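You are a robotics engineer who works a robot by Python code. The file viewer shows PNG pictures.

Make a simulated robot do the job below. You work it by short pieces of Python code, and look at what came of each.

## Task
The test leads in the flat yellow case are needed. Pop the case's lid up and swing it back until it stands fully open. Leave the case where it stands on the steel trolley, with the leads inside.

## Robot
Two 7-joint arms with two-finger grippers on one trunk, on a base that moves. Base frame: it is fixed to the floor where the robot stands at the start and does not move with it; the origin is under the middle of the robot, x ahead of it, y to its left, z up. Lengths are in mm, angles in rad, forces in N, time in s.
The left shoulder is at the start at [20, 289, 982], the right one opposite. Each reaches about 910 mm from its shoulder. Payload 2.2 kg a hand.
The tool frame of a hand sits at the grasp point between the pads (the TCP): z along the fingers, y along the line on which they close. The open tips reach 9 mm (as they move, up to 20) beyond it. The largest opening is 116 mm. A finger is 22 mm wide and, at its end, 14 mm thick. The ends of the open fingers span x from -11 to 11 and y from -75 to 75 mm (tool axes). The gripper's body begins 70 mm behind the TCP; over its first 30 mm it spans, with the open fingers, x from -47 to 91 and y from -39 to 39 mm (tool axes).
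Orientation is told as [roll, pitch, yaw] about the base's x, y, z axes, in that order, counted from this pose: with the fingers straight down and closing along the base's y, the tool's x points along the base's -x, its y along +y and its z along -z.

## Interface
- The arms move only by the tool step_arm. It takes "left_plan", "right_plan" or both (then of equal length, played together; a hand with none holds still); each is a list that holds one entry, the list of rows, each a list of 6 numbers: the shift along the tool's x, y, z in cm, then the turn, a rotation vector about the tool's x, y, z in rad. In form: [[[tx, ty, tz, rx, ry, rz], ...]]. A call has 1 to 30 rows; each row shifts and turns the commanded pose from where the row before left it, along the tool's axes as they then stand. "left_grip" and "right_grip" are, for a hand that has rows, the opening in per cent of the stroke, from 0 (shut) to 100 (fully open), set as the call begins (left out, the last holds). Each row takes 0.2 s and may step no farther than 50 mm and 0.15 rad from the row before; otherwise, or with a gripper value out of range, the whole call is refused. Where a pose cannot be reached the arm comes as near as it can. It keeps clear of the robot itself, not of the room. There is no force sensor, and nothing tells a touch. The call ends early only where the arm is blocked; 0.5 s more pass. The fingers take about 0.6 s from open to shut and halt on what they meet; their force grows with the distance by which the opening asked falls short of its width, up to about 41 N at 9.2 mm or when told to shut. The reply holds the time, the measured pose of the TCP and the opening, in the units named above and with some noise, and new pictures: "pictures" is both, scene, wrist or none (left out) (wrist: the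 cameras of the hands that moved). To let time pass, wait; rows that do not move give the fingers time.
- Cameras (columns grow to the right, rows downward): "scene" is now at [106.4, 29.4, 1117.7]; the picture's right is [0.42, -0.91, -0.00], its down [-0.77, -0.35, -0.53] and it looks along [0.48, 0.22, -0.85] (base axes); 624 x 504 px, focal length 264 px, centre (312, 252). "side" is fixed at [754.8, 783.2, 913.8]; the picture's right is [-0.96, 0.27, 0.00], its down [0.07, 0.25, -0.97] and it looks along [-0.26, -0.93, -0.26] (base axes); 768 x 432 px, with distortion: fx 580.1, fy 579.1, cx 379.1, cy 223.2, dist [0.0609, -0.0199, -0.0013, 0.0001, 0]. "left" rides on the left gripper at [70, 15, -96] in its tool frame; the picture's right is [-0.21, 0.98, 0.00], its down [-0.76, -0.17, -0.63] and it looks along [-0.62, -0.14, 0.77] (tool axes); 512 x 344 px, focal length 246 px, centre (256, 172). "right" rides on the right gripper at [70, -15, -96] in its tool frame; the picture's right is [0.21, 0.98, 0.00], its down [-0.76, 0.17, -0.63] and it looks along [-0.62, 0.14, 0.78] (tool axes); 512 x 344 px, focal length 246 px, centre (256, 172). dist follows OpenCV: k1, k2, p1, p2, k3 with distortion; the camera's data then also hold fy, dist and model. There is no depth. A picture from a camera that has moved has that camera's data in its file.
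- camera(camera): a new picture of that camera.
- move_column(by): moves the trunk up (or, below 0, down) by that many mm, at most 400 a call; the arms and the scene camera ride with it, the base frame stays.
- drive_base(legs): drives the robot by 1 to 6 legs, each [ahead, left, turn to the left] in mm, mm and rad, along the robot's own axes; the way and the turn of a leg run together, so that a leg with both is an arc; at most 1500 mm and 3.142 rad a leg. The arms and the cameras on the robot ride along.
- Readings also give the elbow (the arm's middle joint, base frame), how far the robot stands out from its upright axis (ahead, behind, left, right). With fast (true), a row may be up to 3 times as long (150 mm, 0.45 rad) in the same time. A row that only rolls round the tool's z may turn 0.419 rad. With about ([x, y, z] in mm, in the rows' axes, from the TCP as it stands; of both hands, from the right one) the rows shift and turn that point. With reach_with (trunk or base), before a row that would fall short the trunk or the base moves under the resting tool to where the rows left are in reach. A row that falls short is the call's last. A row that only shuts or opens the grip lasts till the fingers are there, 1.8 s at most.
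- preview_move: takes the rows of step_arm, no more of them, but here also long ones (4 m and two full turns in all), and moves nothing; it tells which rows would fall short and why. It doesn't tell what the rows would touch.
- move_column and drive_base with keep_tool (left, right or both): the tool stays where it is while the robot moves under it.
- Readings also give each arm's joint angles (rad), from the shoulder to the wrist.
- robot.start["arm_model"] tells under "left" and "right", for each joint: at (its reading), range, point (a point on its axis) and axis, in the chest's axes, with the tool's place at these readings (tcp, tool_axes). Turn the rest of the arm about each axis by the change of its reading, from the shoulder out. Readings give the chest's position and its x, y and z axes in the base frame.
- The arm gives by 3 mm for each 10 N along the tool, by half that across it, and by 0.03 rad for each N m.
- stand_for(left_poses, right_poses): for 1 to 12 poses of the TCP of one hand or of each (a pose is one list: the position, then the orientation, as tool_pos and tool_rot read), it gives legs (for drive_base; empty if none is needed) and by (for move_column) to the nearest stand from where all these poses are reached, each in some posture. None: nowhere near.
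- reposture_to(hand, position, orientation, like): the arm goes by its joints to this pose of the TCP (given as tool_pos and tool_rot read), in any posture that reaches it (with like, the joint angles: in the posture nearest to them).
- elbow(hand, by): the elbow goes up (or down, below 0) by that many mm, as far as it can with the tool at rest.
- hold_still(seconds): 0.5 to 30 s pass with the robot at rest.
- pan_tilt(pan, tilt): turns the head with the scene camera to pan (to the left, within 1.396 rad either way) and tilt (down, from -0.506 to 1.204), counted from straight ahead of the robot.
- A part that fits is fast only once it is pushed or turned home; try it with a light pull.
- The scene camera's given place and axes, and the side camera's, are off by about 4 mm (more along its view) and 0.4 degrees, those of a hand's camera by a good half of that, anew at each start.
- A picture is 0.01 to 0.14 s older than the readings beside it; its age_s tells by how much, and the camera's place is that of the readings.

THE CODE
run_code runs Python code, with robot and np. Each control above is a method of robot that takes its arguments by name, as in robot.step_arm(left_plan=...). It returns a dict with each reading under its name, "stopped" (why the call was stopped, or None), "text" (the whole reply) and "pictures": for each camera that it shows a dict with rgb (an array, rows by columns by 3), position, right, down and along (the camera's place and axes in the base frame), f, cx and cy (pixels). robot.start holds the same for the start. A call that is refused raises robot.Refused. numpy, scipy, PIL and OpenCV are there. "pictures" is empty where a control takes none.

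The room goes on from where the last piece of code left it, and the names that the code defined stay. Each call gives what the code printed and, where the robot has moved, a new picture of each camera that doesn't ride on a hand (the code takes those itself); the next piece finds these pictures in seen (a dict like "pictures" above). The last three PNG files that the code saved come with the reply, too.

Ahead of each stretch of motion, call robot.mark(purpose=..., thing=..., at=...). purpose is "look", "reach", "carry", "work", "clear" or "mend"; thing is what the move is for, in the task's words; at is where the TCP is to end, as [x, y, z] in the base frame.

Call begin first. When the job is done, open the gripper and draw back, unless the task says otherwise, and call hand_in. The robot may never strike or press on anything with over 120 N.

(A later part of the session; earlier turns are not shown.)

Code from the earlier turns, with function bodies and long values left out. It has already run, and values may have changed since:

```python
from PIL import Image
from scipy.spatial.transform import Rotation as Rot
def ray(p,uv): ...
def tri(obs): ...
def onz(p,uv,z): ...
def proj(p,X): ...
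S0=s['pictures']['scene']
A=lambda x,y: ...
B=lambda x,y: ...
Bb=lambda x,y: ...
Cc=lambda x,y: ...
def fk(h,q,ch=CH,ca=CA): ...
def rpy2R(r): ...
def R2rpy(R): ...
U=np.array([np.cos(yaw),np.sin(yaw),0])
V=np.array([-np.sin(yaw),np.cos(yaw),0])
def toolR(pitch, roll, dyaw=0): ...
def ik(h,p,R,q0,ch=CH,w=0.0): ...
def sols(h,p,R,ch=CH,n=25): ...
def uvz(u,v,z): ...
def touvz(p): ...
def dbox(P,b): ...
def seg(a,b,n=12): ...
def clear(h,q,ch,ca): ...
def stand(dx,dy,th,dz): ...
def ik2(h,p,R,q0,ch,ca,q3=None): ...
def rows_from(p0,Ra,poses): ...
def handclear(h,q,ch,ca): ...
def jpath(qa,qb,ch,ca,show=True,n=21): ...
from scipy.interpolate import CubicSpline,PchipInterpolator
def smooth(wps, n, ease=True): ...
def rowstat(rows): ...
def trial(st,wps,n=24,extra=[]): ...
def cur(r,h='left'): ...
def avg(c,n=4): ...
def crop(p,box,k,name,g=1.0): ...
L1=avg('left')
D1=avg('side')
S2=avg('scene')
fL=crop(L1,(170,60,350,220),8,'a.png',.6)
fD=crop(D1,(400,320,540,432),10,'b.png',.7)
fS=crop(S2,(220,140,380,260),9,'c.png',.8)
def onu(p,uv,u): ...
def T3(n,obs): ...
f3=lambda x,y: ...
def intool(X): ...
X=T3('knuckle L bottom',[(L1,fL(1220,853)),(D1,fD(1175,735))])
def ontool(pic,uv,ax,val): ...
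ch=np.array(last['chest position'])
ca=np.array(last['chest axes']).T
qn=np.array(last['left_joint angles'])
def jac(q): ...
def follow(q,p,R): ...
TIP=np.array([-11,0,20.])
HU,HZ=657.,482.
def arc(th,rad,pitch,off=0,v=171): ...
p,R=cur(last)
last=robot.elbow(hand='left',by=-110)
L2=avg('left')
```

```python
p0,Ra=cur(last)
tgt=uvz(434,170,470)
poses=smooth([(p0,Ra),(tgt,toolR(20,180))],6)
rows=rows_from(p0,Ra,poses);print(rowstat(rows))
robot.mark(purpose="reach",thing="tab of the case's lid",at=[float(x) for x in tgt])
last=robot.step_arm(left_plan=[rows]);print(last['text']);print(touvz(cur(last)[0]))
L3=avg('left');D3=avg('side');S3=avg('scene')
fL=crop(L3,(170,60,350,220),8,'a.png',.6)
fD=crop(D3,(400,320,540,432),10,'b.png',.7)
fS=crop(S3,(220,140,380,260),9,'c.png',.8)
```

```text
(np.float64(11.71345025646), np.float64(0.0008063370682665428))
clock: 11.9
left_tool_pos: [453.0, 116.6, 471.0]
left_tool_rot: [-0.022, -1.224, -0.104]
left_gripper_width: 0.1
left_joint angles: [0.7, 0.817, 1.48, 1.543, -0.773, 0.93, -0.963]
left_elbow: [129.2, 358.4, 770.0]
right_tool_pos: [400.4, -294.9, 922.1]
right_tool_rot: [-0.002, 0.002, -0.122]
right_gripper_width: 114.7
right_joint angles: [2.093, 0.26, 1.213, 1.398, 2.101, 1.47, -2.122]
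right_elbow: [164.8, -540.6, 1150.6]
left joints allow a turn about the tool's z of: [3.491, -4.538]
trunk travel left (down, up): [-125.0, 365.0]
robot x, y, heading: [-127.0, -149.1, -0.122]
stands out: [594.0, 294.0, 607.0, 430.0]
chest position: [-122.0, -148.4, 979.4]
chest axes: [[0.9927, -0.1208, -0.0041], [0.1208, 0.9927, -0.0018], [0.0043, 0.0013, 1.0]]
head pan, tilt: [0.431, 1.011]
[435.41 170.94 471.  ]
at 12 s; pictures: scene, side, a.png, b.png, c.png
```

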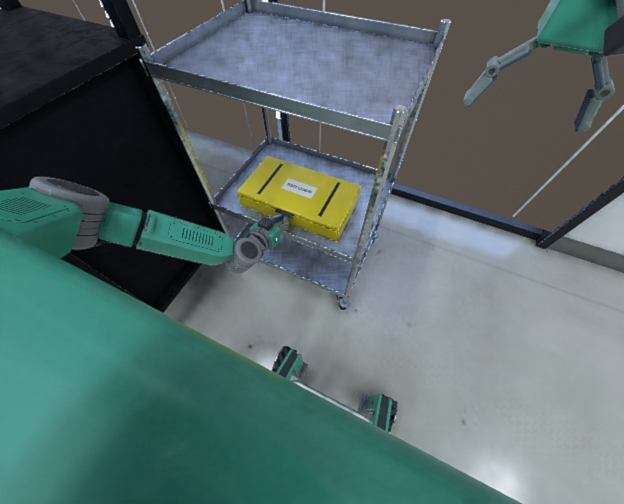

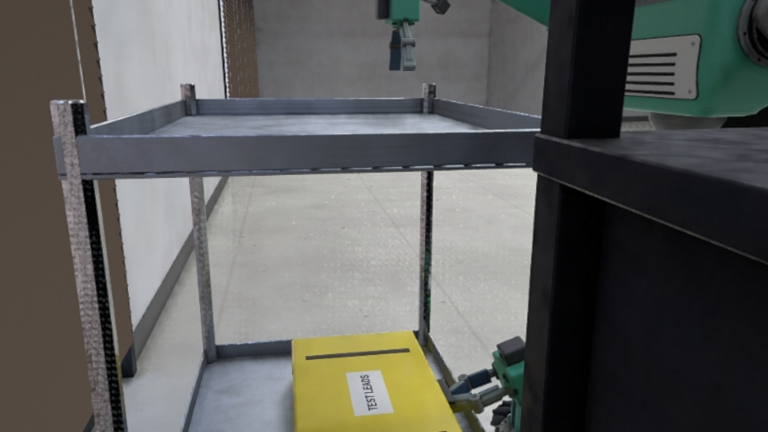

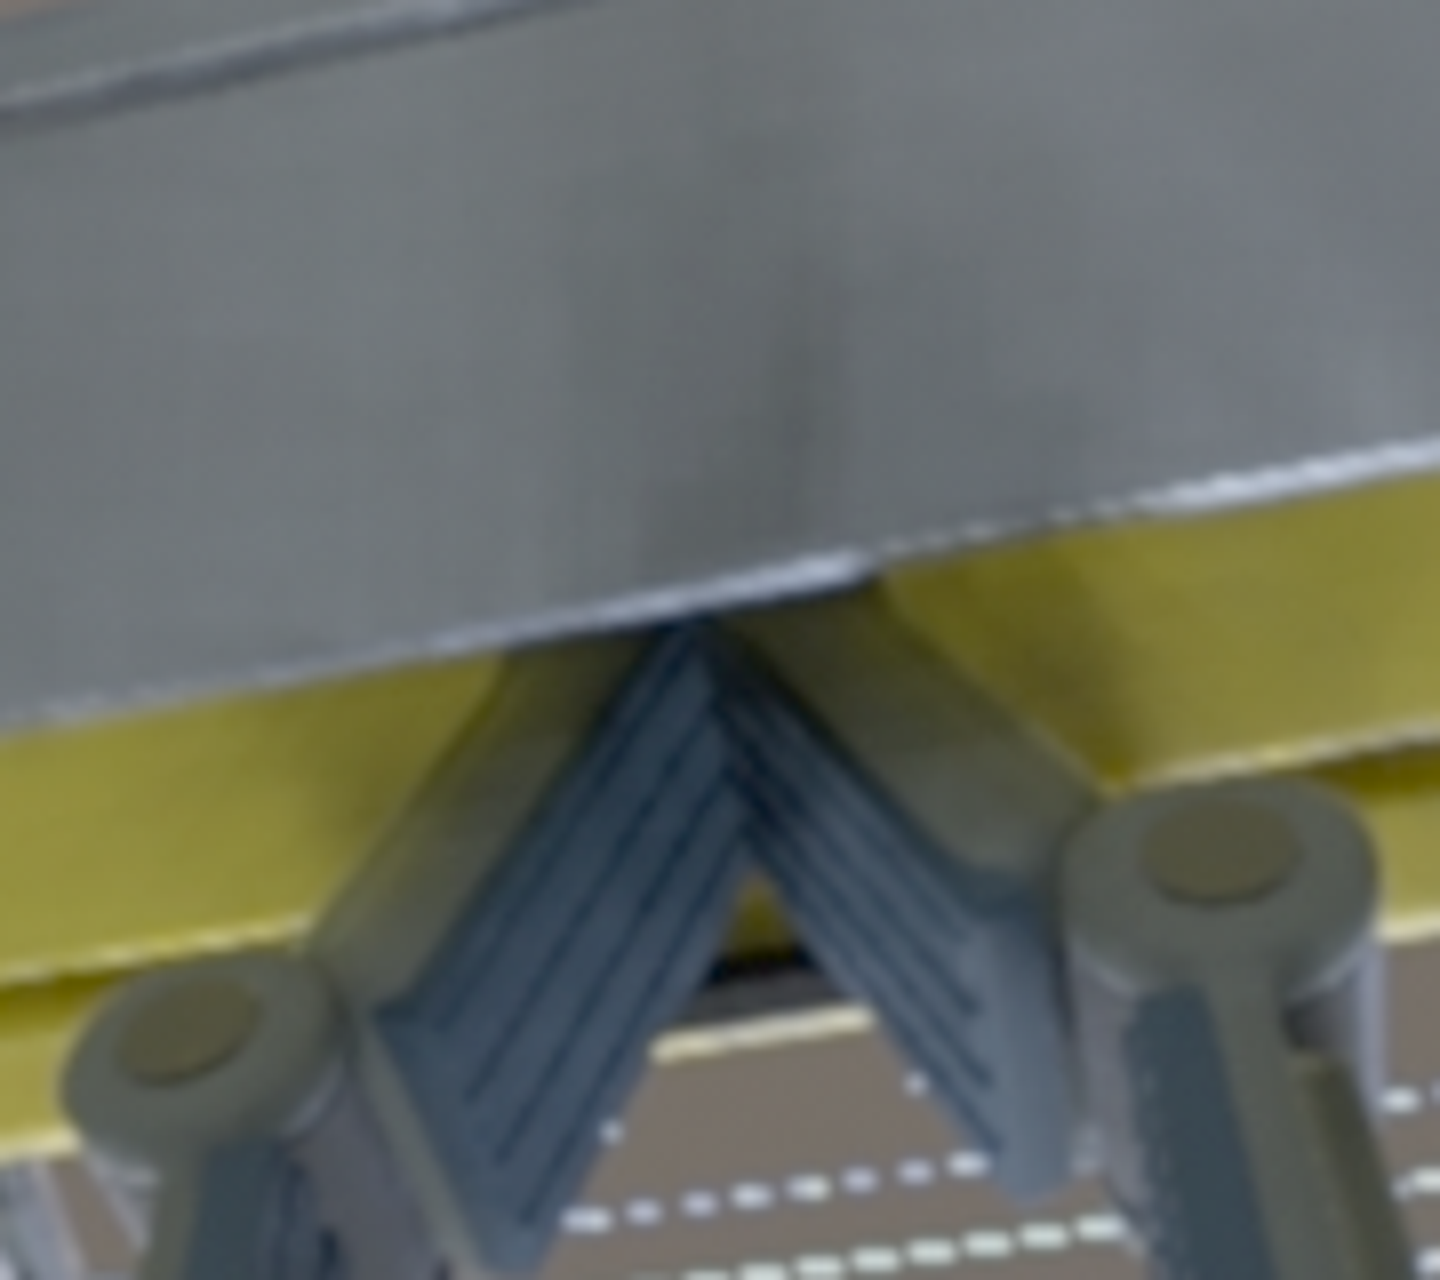

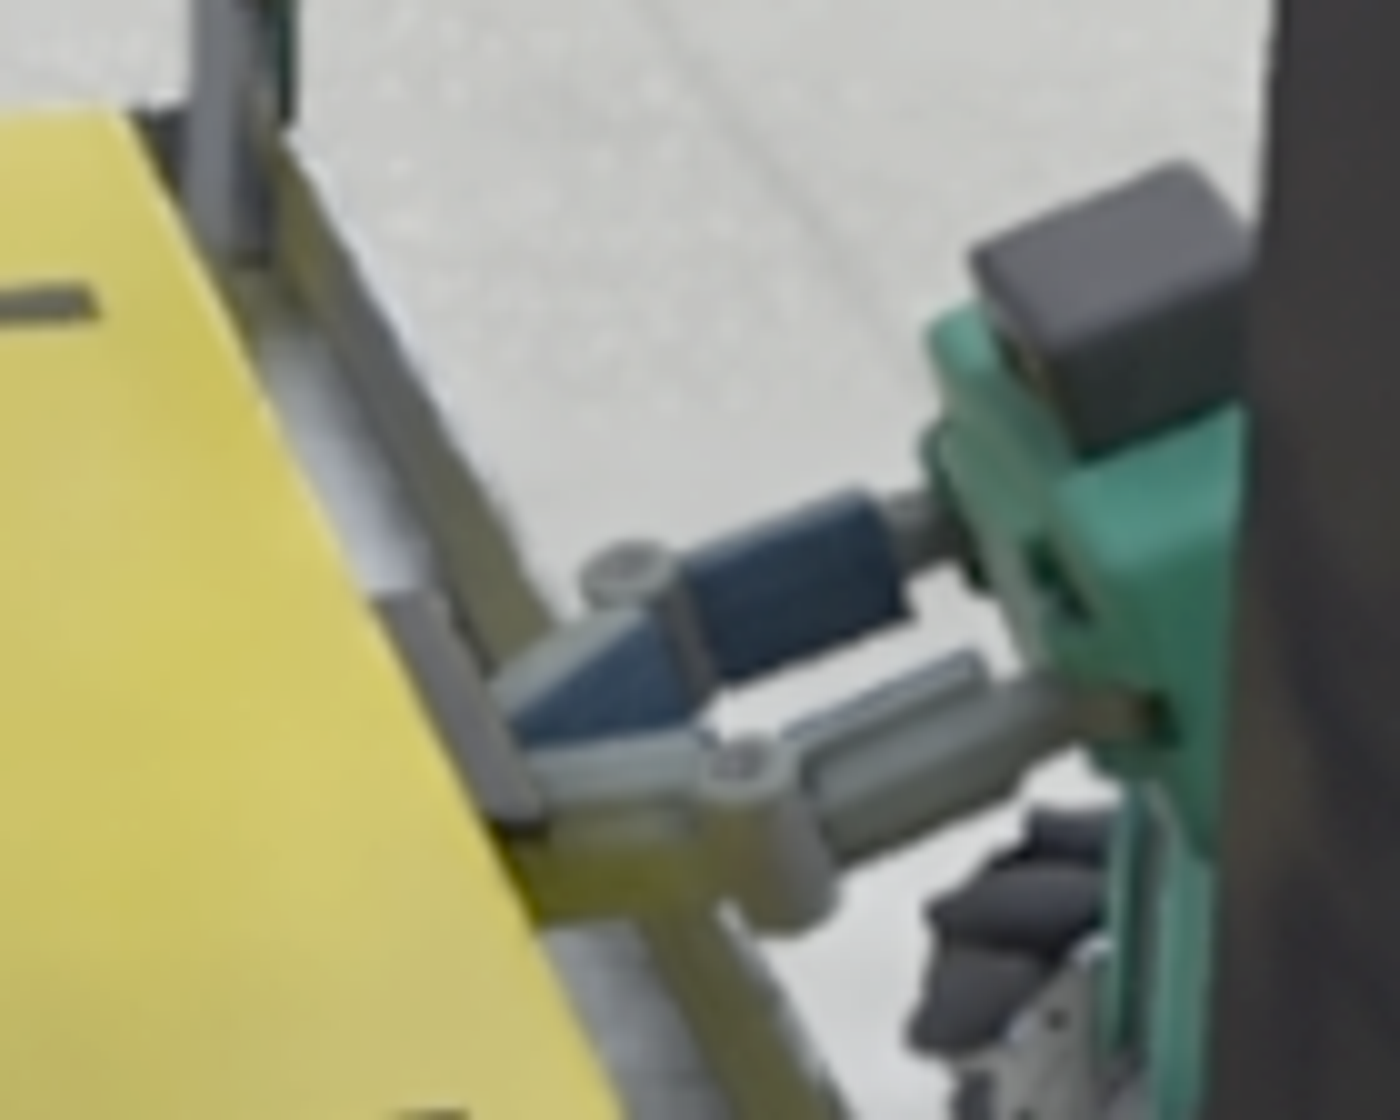

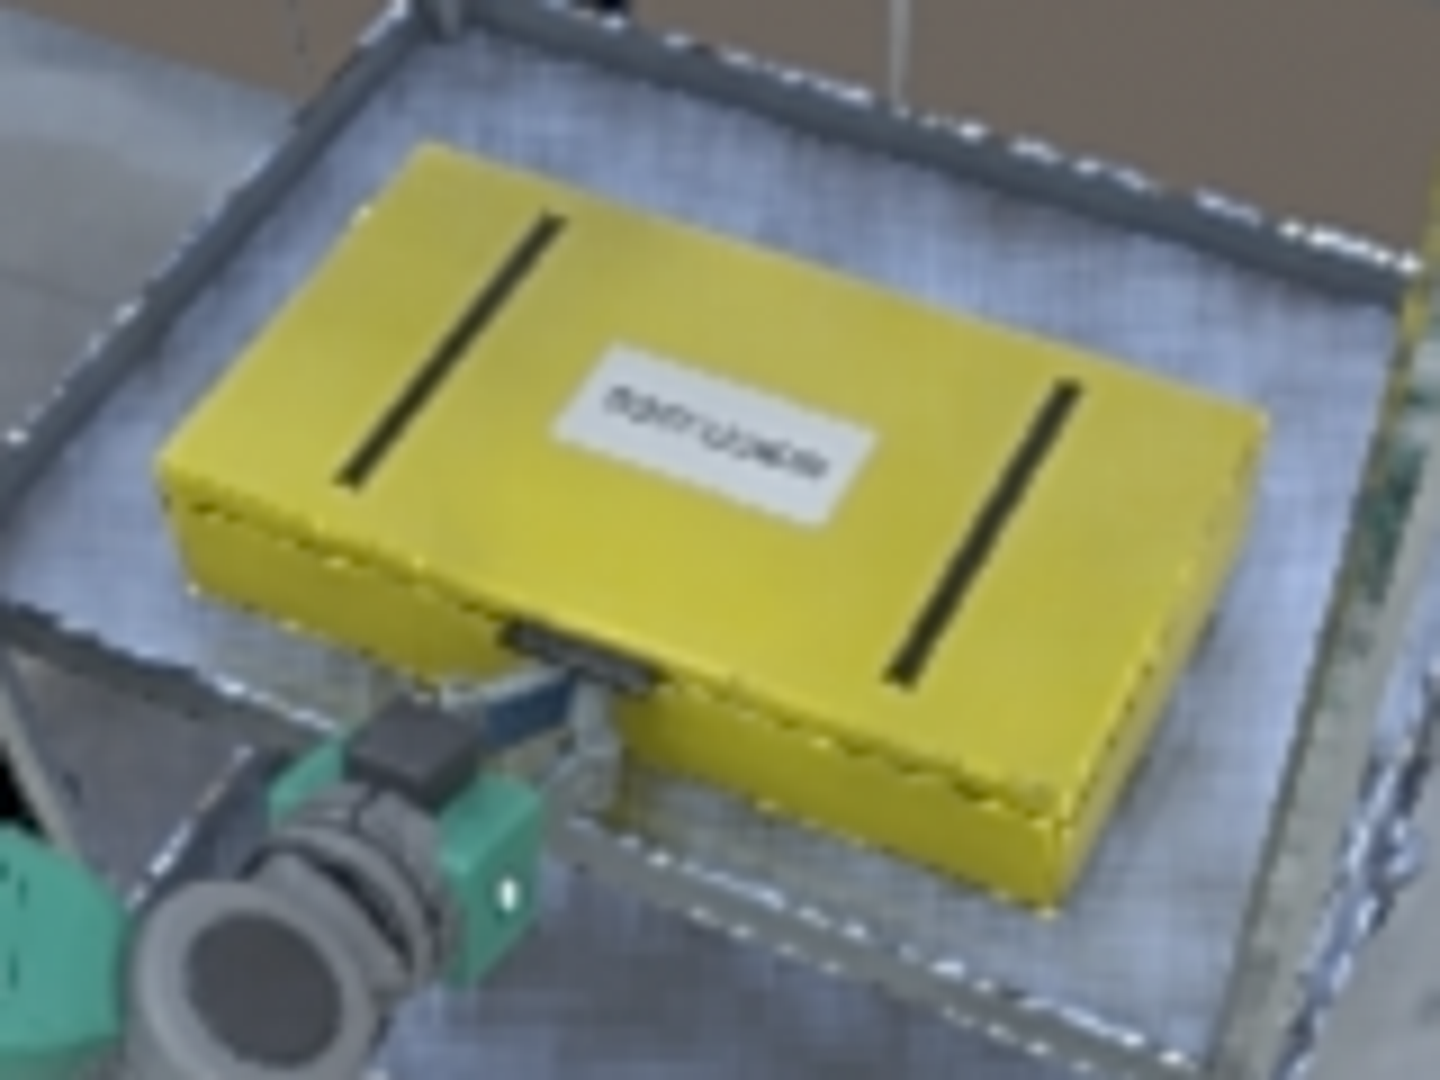

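```python
p0,Ra=cur(last)
tgt=p0+uvz(2.5,0,22)
poses=[(p0+(tgt-p0)*t,Ra) for t in(.2,.4,.6,.8,1)]
rows=rows_from(p0,Ra,poses)
robot.mark(purpose="work",thing="lid of the flat yellow case",at=[float(x) for x in tgt])
last=robot.step_arm(left_plan=[rows]);print(last['text']);print(touvz(cur(last)[0]),touvz(tgt))
L4=avg('left');D4=avg('side');S4=avg('scene')
Image.fromarray((255*(L4['rgb']/255.)**.7).astype(np.uint8)).resize((1536,1032),Image.LANCZOS).save('a.png')
fD=crop(D4,(270,300,540,432),6,'b.png',.7)
fS=crop(S4,(220,140,380,260),9,'c.png',.8)
```

```text
clock: 13.3
left_tool_pos: [454.9, 116.2, 492.3]
left_tool_rot: [-0.019, -1.224, -0.105]
left_gripper_width: 0.1
left_joint angles: [0.735, 0.853, 1.475, 1.614, -0.724, 0.941, -1.012]
left_elbow: [132.1, 367.7, 783.6]
right_tool_pos: [400.5, -295.0, 922.1]
right_tool_rot: [-0.002, 0.002, -0.122]
right_gripper_width: 114.7
right_joint angles: [2.093, 0.26, 1.213, 1.4, 2.101, 1.47, -2.122]
right_elbow: [165.4, -540.7, 1149.7]
left joints allow a turn about the tool's z of: [3.491, -4.712]
trunk travel left (down, up): [-125.0, 365.0]
robot x, y, heading: [-126.9, -149.2, -0.122]
stands out: [594.0, 295.0, 617.0, 430.0]
chest position: [-121.8, -148.3, 979.4]
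chest axes: [[0.9927, -0.1209, -0.0042], [0.1209, 0.9927, -0.0019], [0.0044, 0.0013, 1.0]]
head pan, tilt: [0.431, 1.011]
[437.35 170.77 492.3 ] [437.91 170.94 493.  ]
at 13 s; pictures: scene, side, a.png, b.png, c.png
```

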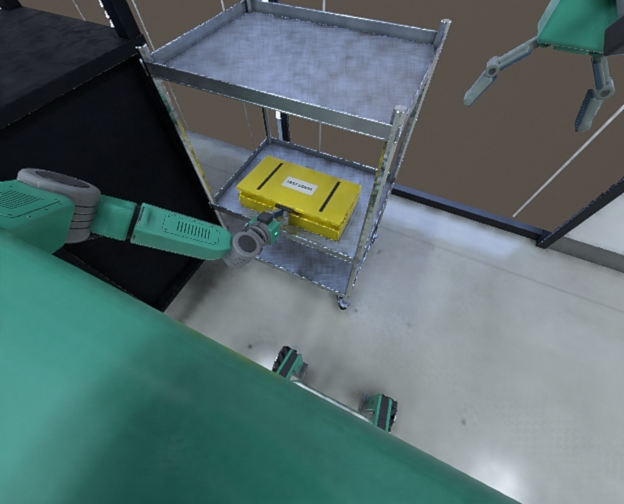

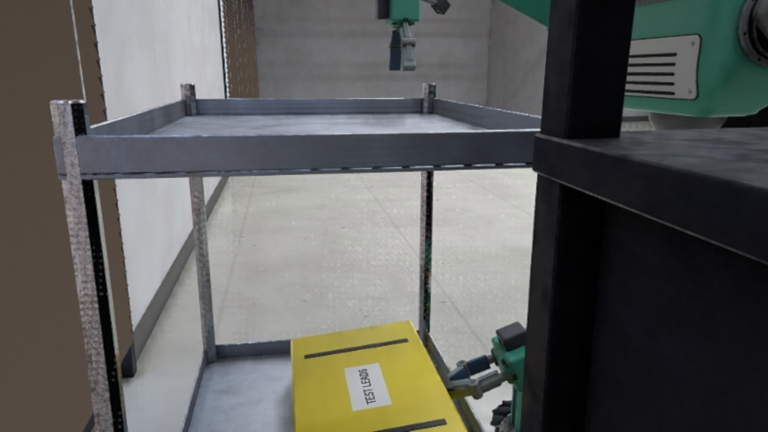

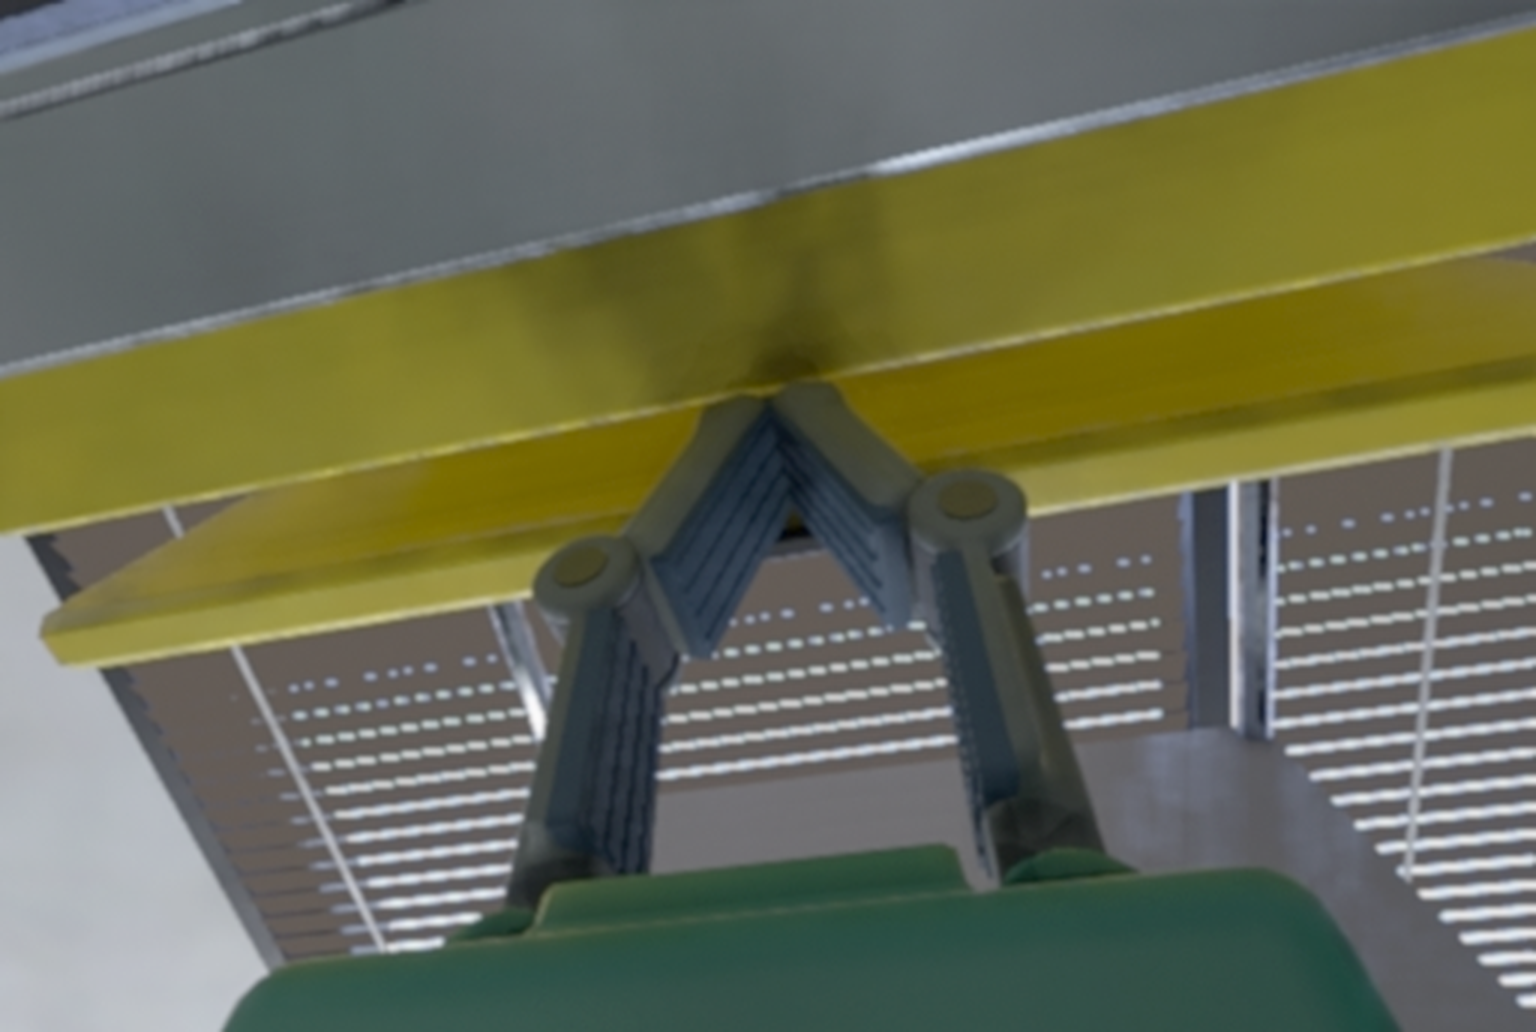

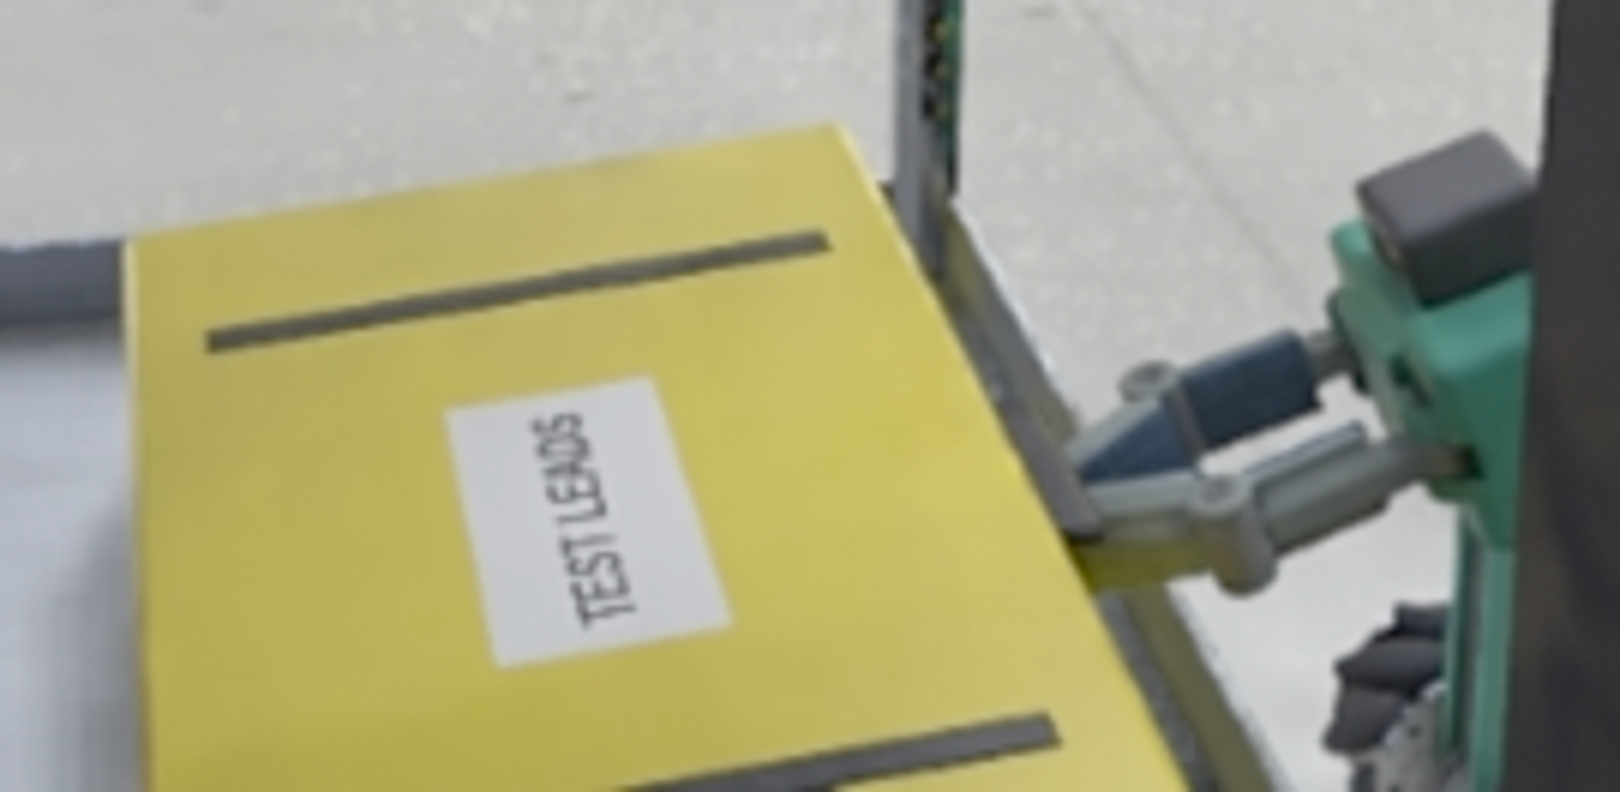

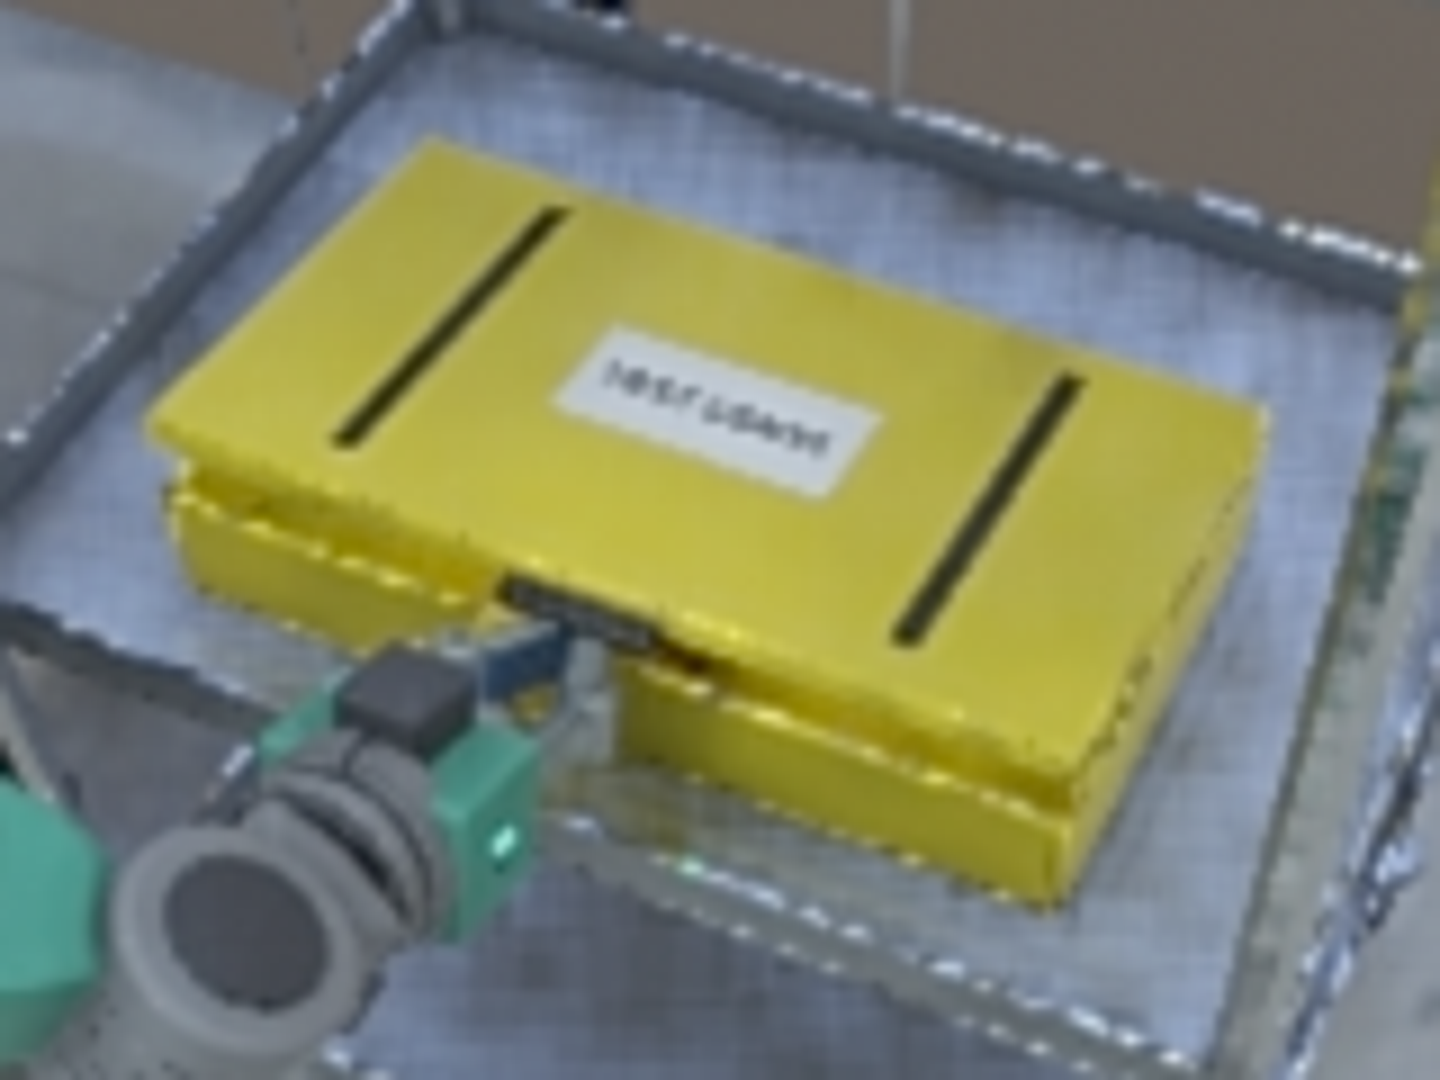

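```python
p0,Ra=cur(last);c=touvz(p0+Ra@TIP)
th0=np.degrees(np.arctan2(c[2]-HZ,HU-c[0]));r0=np.hypot(c[2]-HZ,HU-c[0]);print(c,th0,r0)
fr=PchipInterpolator([th0,7.5,13,22,90],[r0,r0-1,187,181,178]);fp=PchipInterpolator([th0,7.5,13,22,90],[20,23.5,25,24,8])
ths=[5.5,7.5,10,13,16.5,20.5,25,30,35.5,41,46.5,52,57.5,63,68,72.5,76.5,80,83,85.5,87.5,89,90]
poses=[arc(t,fr(t),fp(t),v=171) for t in ths]
rows=rows_from(p0,Ra,poses);print(rowstat(rows))
q=np.array(last['left_joint angles']);ch=np.array(last['chest position']);ca=np.array(last['chest axes']).T
w=[]
for pp,RR in poses:
    q=follow(q,pp,RR);w.append(round(clear('left',q,ch,ca)[0]))
print(w)
pv=robot.preview_move(left_plan=[rows]);print(pv['text'])
if 'every row' in pv['text'] and min(w)>35:
    robot.mark(purpose="work",thing="lid of the flat yellow case",at=[float(x) for x in poses[-1][0]])
    last=robot.step_arm(left_plan=[rows]);print(last['text']);print(touvz(cur(last)[0]),touvz(poses[-1][0]))
    L5=avg('left');D5=avg('side');S5=avg('scene')
    Image.fromarray((255*(L5['rgb']/255.)**.7).astype(np.uint8)).resize((1024,688),Image.LANCZOS).save('a.png')
    fD=crop(D5,(170,160,540,432),4,'b.png',.7)
    fS=crop(S5,(200,100,400,270),7,'c.png',.8)
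```

```text
[459.9  170.78 495.85] 4.019023634718886 197.5899928978987
(np.float64(17.0035965420724), np.float64(0.0348678008751446))
[60, 62, 60, 59, 57, 56, 54, 53, 52, 53, 55, 58, 62, 67, 73, 73, 69, 66, 65, 64, 63, 63, 63]
every row is in reach
clock: 18.4
left_tool_pos: [651.2, 92.0, 652.9]
left_tool_rot: [0.013, -1.425, -0.136]
left_gripper_width: 0.1
left_joint angles: [1.018, 0.698, 1.623, 1.309, -0.62, 0.693, -1.117]
left_elbow: [202.6, 311.2, 825.6]
right_tool_pos: [400.5, -294.9, 922.1]
right_tool_rot: [-0.002, 0.002, -0.122]
right_gripper_width: 114.7
right_joint angles: [2.093, 0.26, 1.213, 1.401, 2.101, 1.47, -2.121]
right_elbow: [165.4, -540.7, 1149.7]
left joints allow a turn about the tool's z of: [3.665, -4.887]
trunk travel left (down, up): [-125.0, 365.0]
robot x, y, heading: [-126.9, -149.1, -0.122]
stands out: [764.0, 295.0, 572.0, 431.0]
chest position: [-120.5, -148.7, 981.1]
chest axes: [[0.9927, -0.1209, -0.0049], [0.1208, 0.9927, -0.0016], [0.005, 0.001, 1.0]]
head pan, tilt: [0.431, 1.011]
[635.13 170.68 652.9 ] [635.66 171.   651.89]
at 18 s; pictures: scene, side, a.png, b.png, c.png
```

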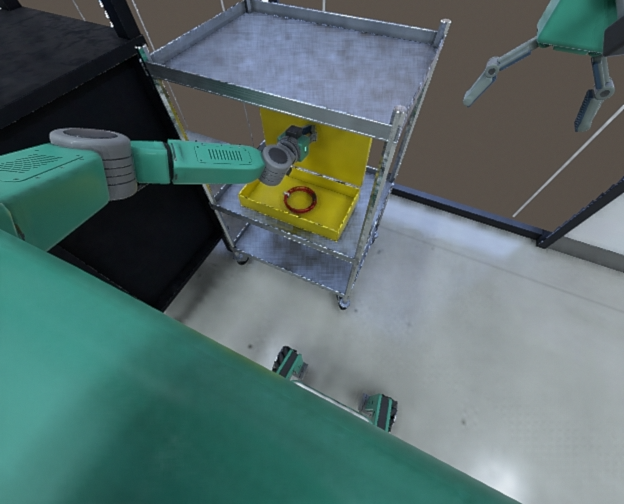

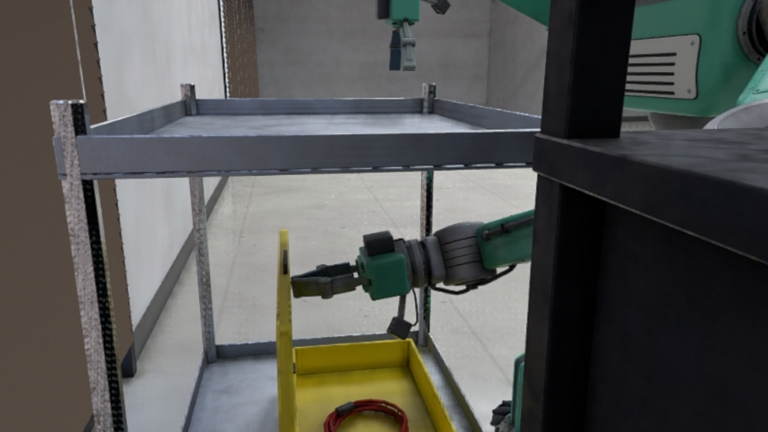

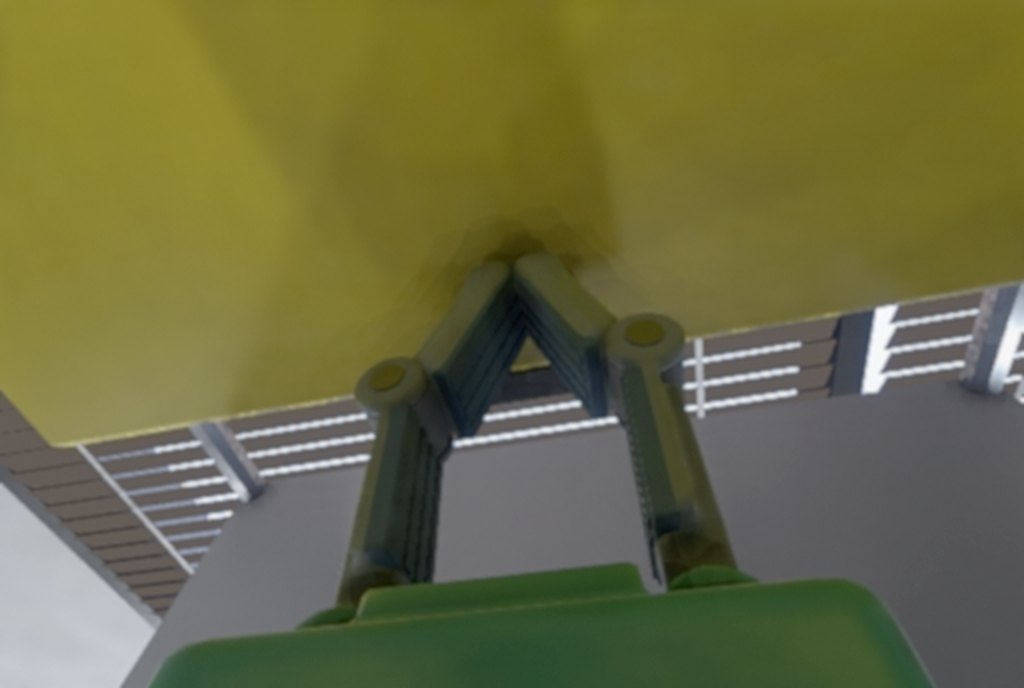

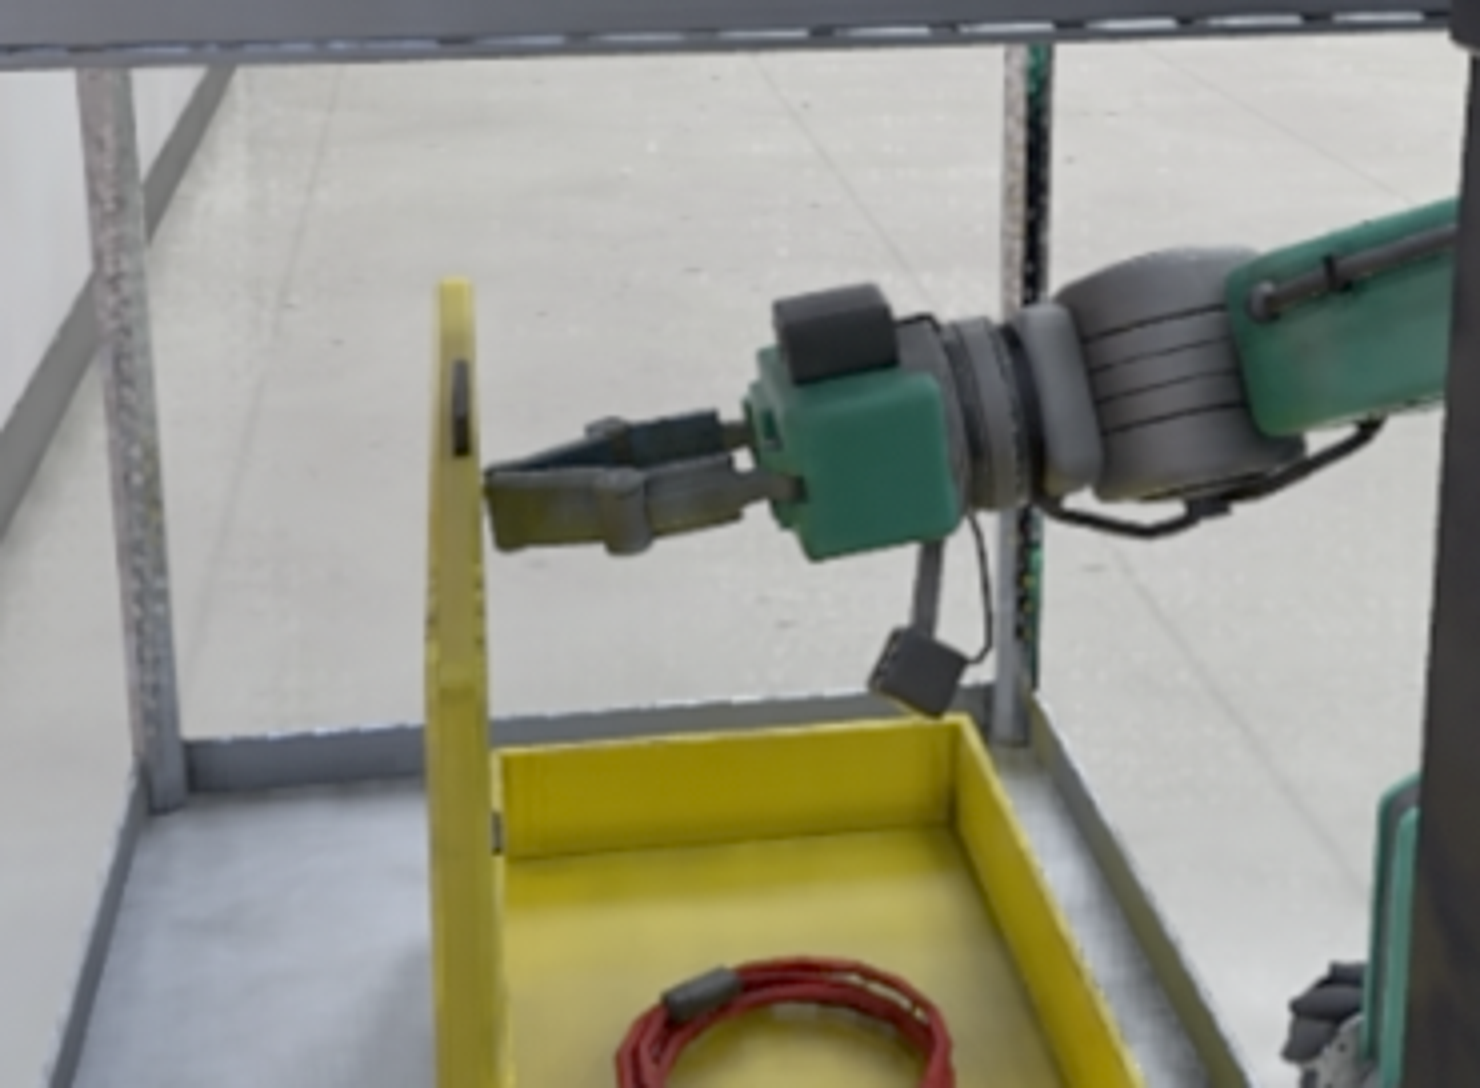

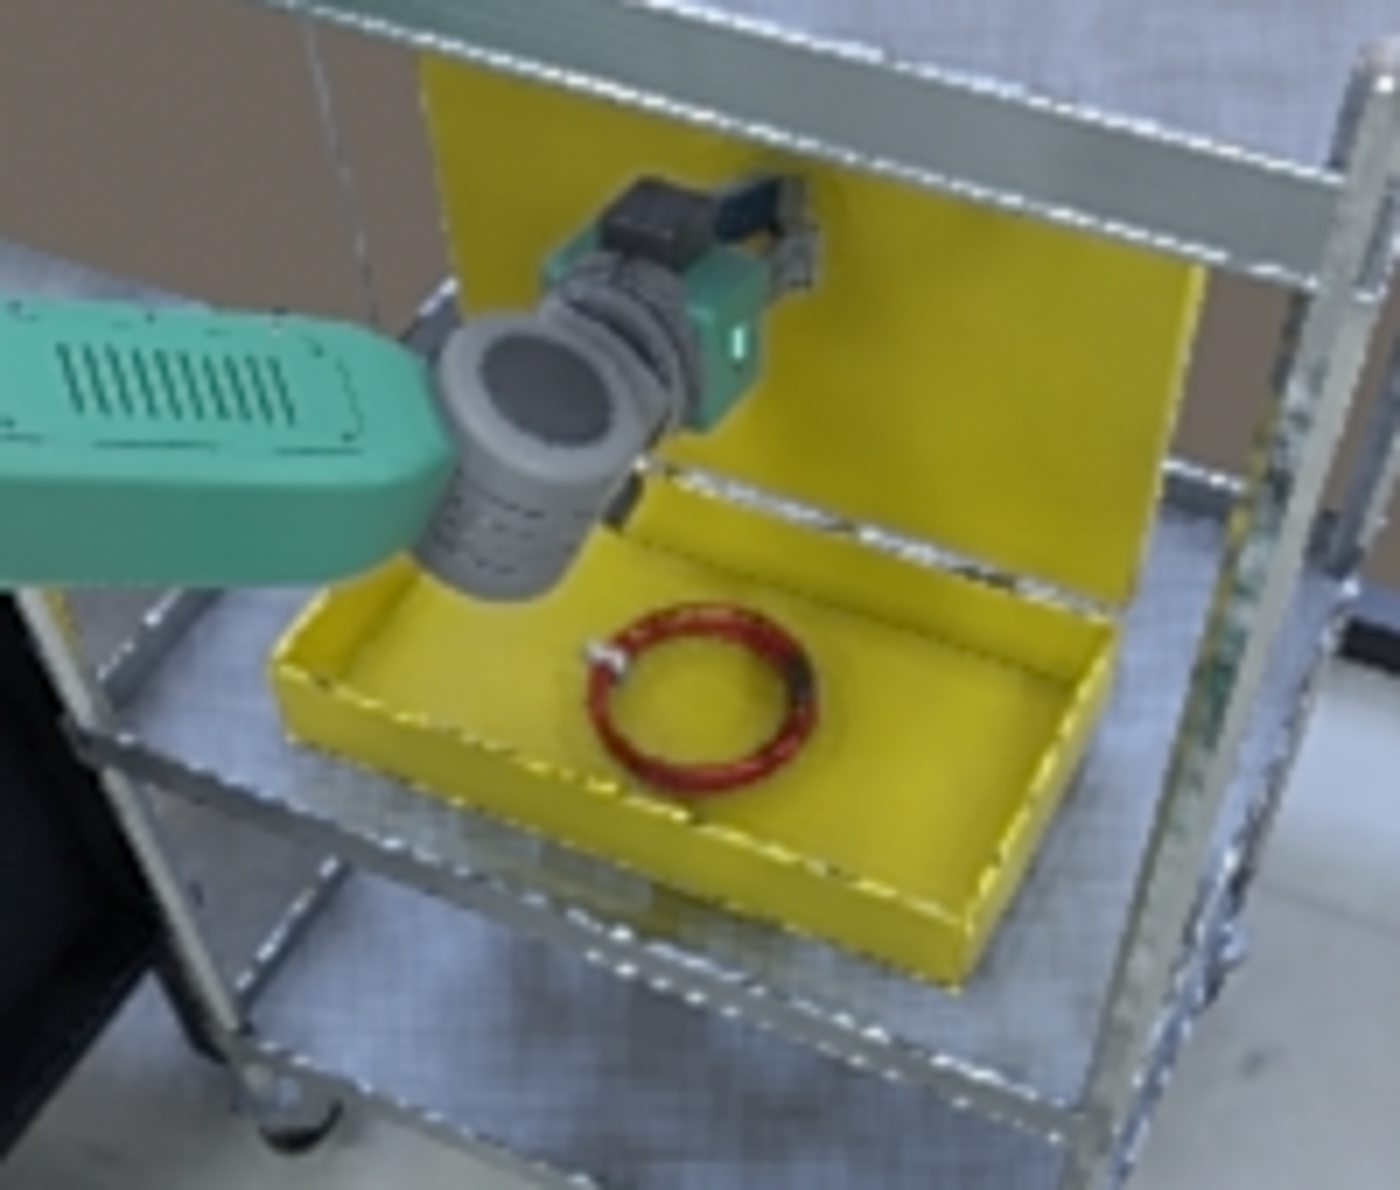

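```python
def onv(p,uv,v):
    o,d=ray(p,uv);return touvz(o+d*(v-o@V)/(d@V))
print('far top corner',onv(D5,fD(471,282),-6),onv(D5,fD(440,282),-6),'near',onv(D5,fD(474,685),350),onv(D5,fD(438,685),350))
print('body BR',onv(D5,fD(494,750),-6),'FR',onv(D5,fD(966,716),-6),'tip',onv(D5,fD(485,472),172))
p0,Ra=cur(last)
ths=[91,93,95,97,98.7,100]
poses=[arc(t,178,8,v=171) for t in ths]
rows=rows_from(p0,Ra,poses);print(rowstat(rows))
robot.mark(purpose="work",thing="lid of the flat yellow case",at=[float(x) for x in poses[-1][0]])
last=robot.step_arm(left_plan=[rows]);print(last['text']);print(touvz(cur(last)[0]),touvz(poses[-1][0]))
D6=avg('side');S6=avg('scene')
fD=crop(D6,(170,160,540,432),4,'b.png',.7)
fS=crop(S6,(200,100,400,270),7,'c.png',.8)
```

```text
far top corner [660.91  -6.   675.01] [672.65  -6.   675.5 ] near [661.14 350.   672.06] [669.58 350.   672.7 ]
body BR [659.28  -6.   477.12] FR [463.33  -6.   477.28] tip [657.56 172.   661.46]
(np.float64(6.21305669167307), np.float64(0.006511950954891194))
clock: 20.1
left_tool_pos: [681.3, 88.6, 648.4]
left_tool_rot: [0.035, -1.436, -0.154]
left_gripper_width: 0.1
left_joint angles: [1.04, 0.616, 1.621, 1.14, -0.672, 0.618, -1.045]
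left_elbow: [221.1, 284.3, 819.3]
right_tool_pos: [400.4, -294.9, 922.2]
right_tool_rot: [-0.002, 0.002, -0.122]
right_gripper_width: 114.7
right_joint angles: [2.093, 0.26, 1.213, 1.401, 2.101, 1.47, -2.119]
right_elbow: [165.4, -540.7, 1149.7]
left joints allow a turn about the tool's z of: [3.665, -4.887]
trunk travel left (down, up): [-125.0, 365.0]
robot x, y, heading: [-127.0, -149.1, -0.122]
stands out: [796.0, 294.0, 545.0, 431.0]
chest position: [-120.5, -148.9, 981.1]
chest axes: [[0.9927, -0.1208, -0.0049], [0.1208, 0.9927, -0.0015], [0.0051, 0.0009, 1.0]]
head pan, tilt: [0.431, 1.011]
[665.42 170.97 648.4 ] [666.57 171.   649.19]
at 20 s; pictures: scene, side, b.png, c.png
```

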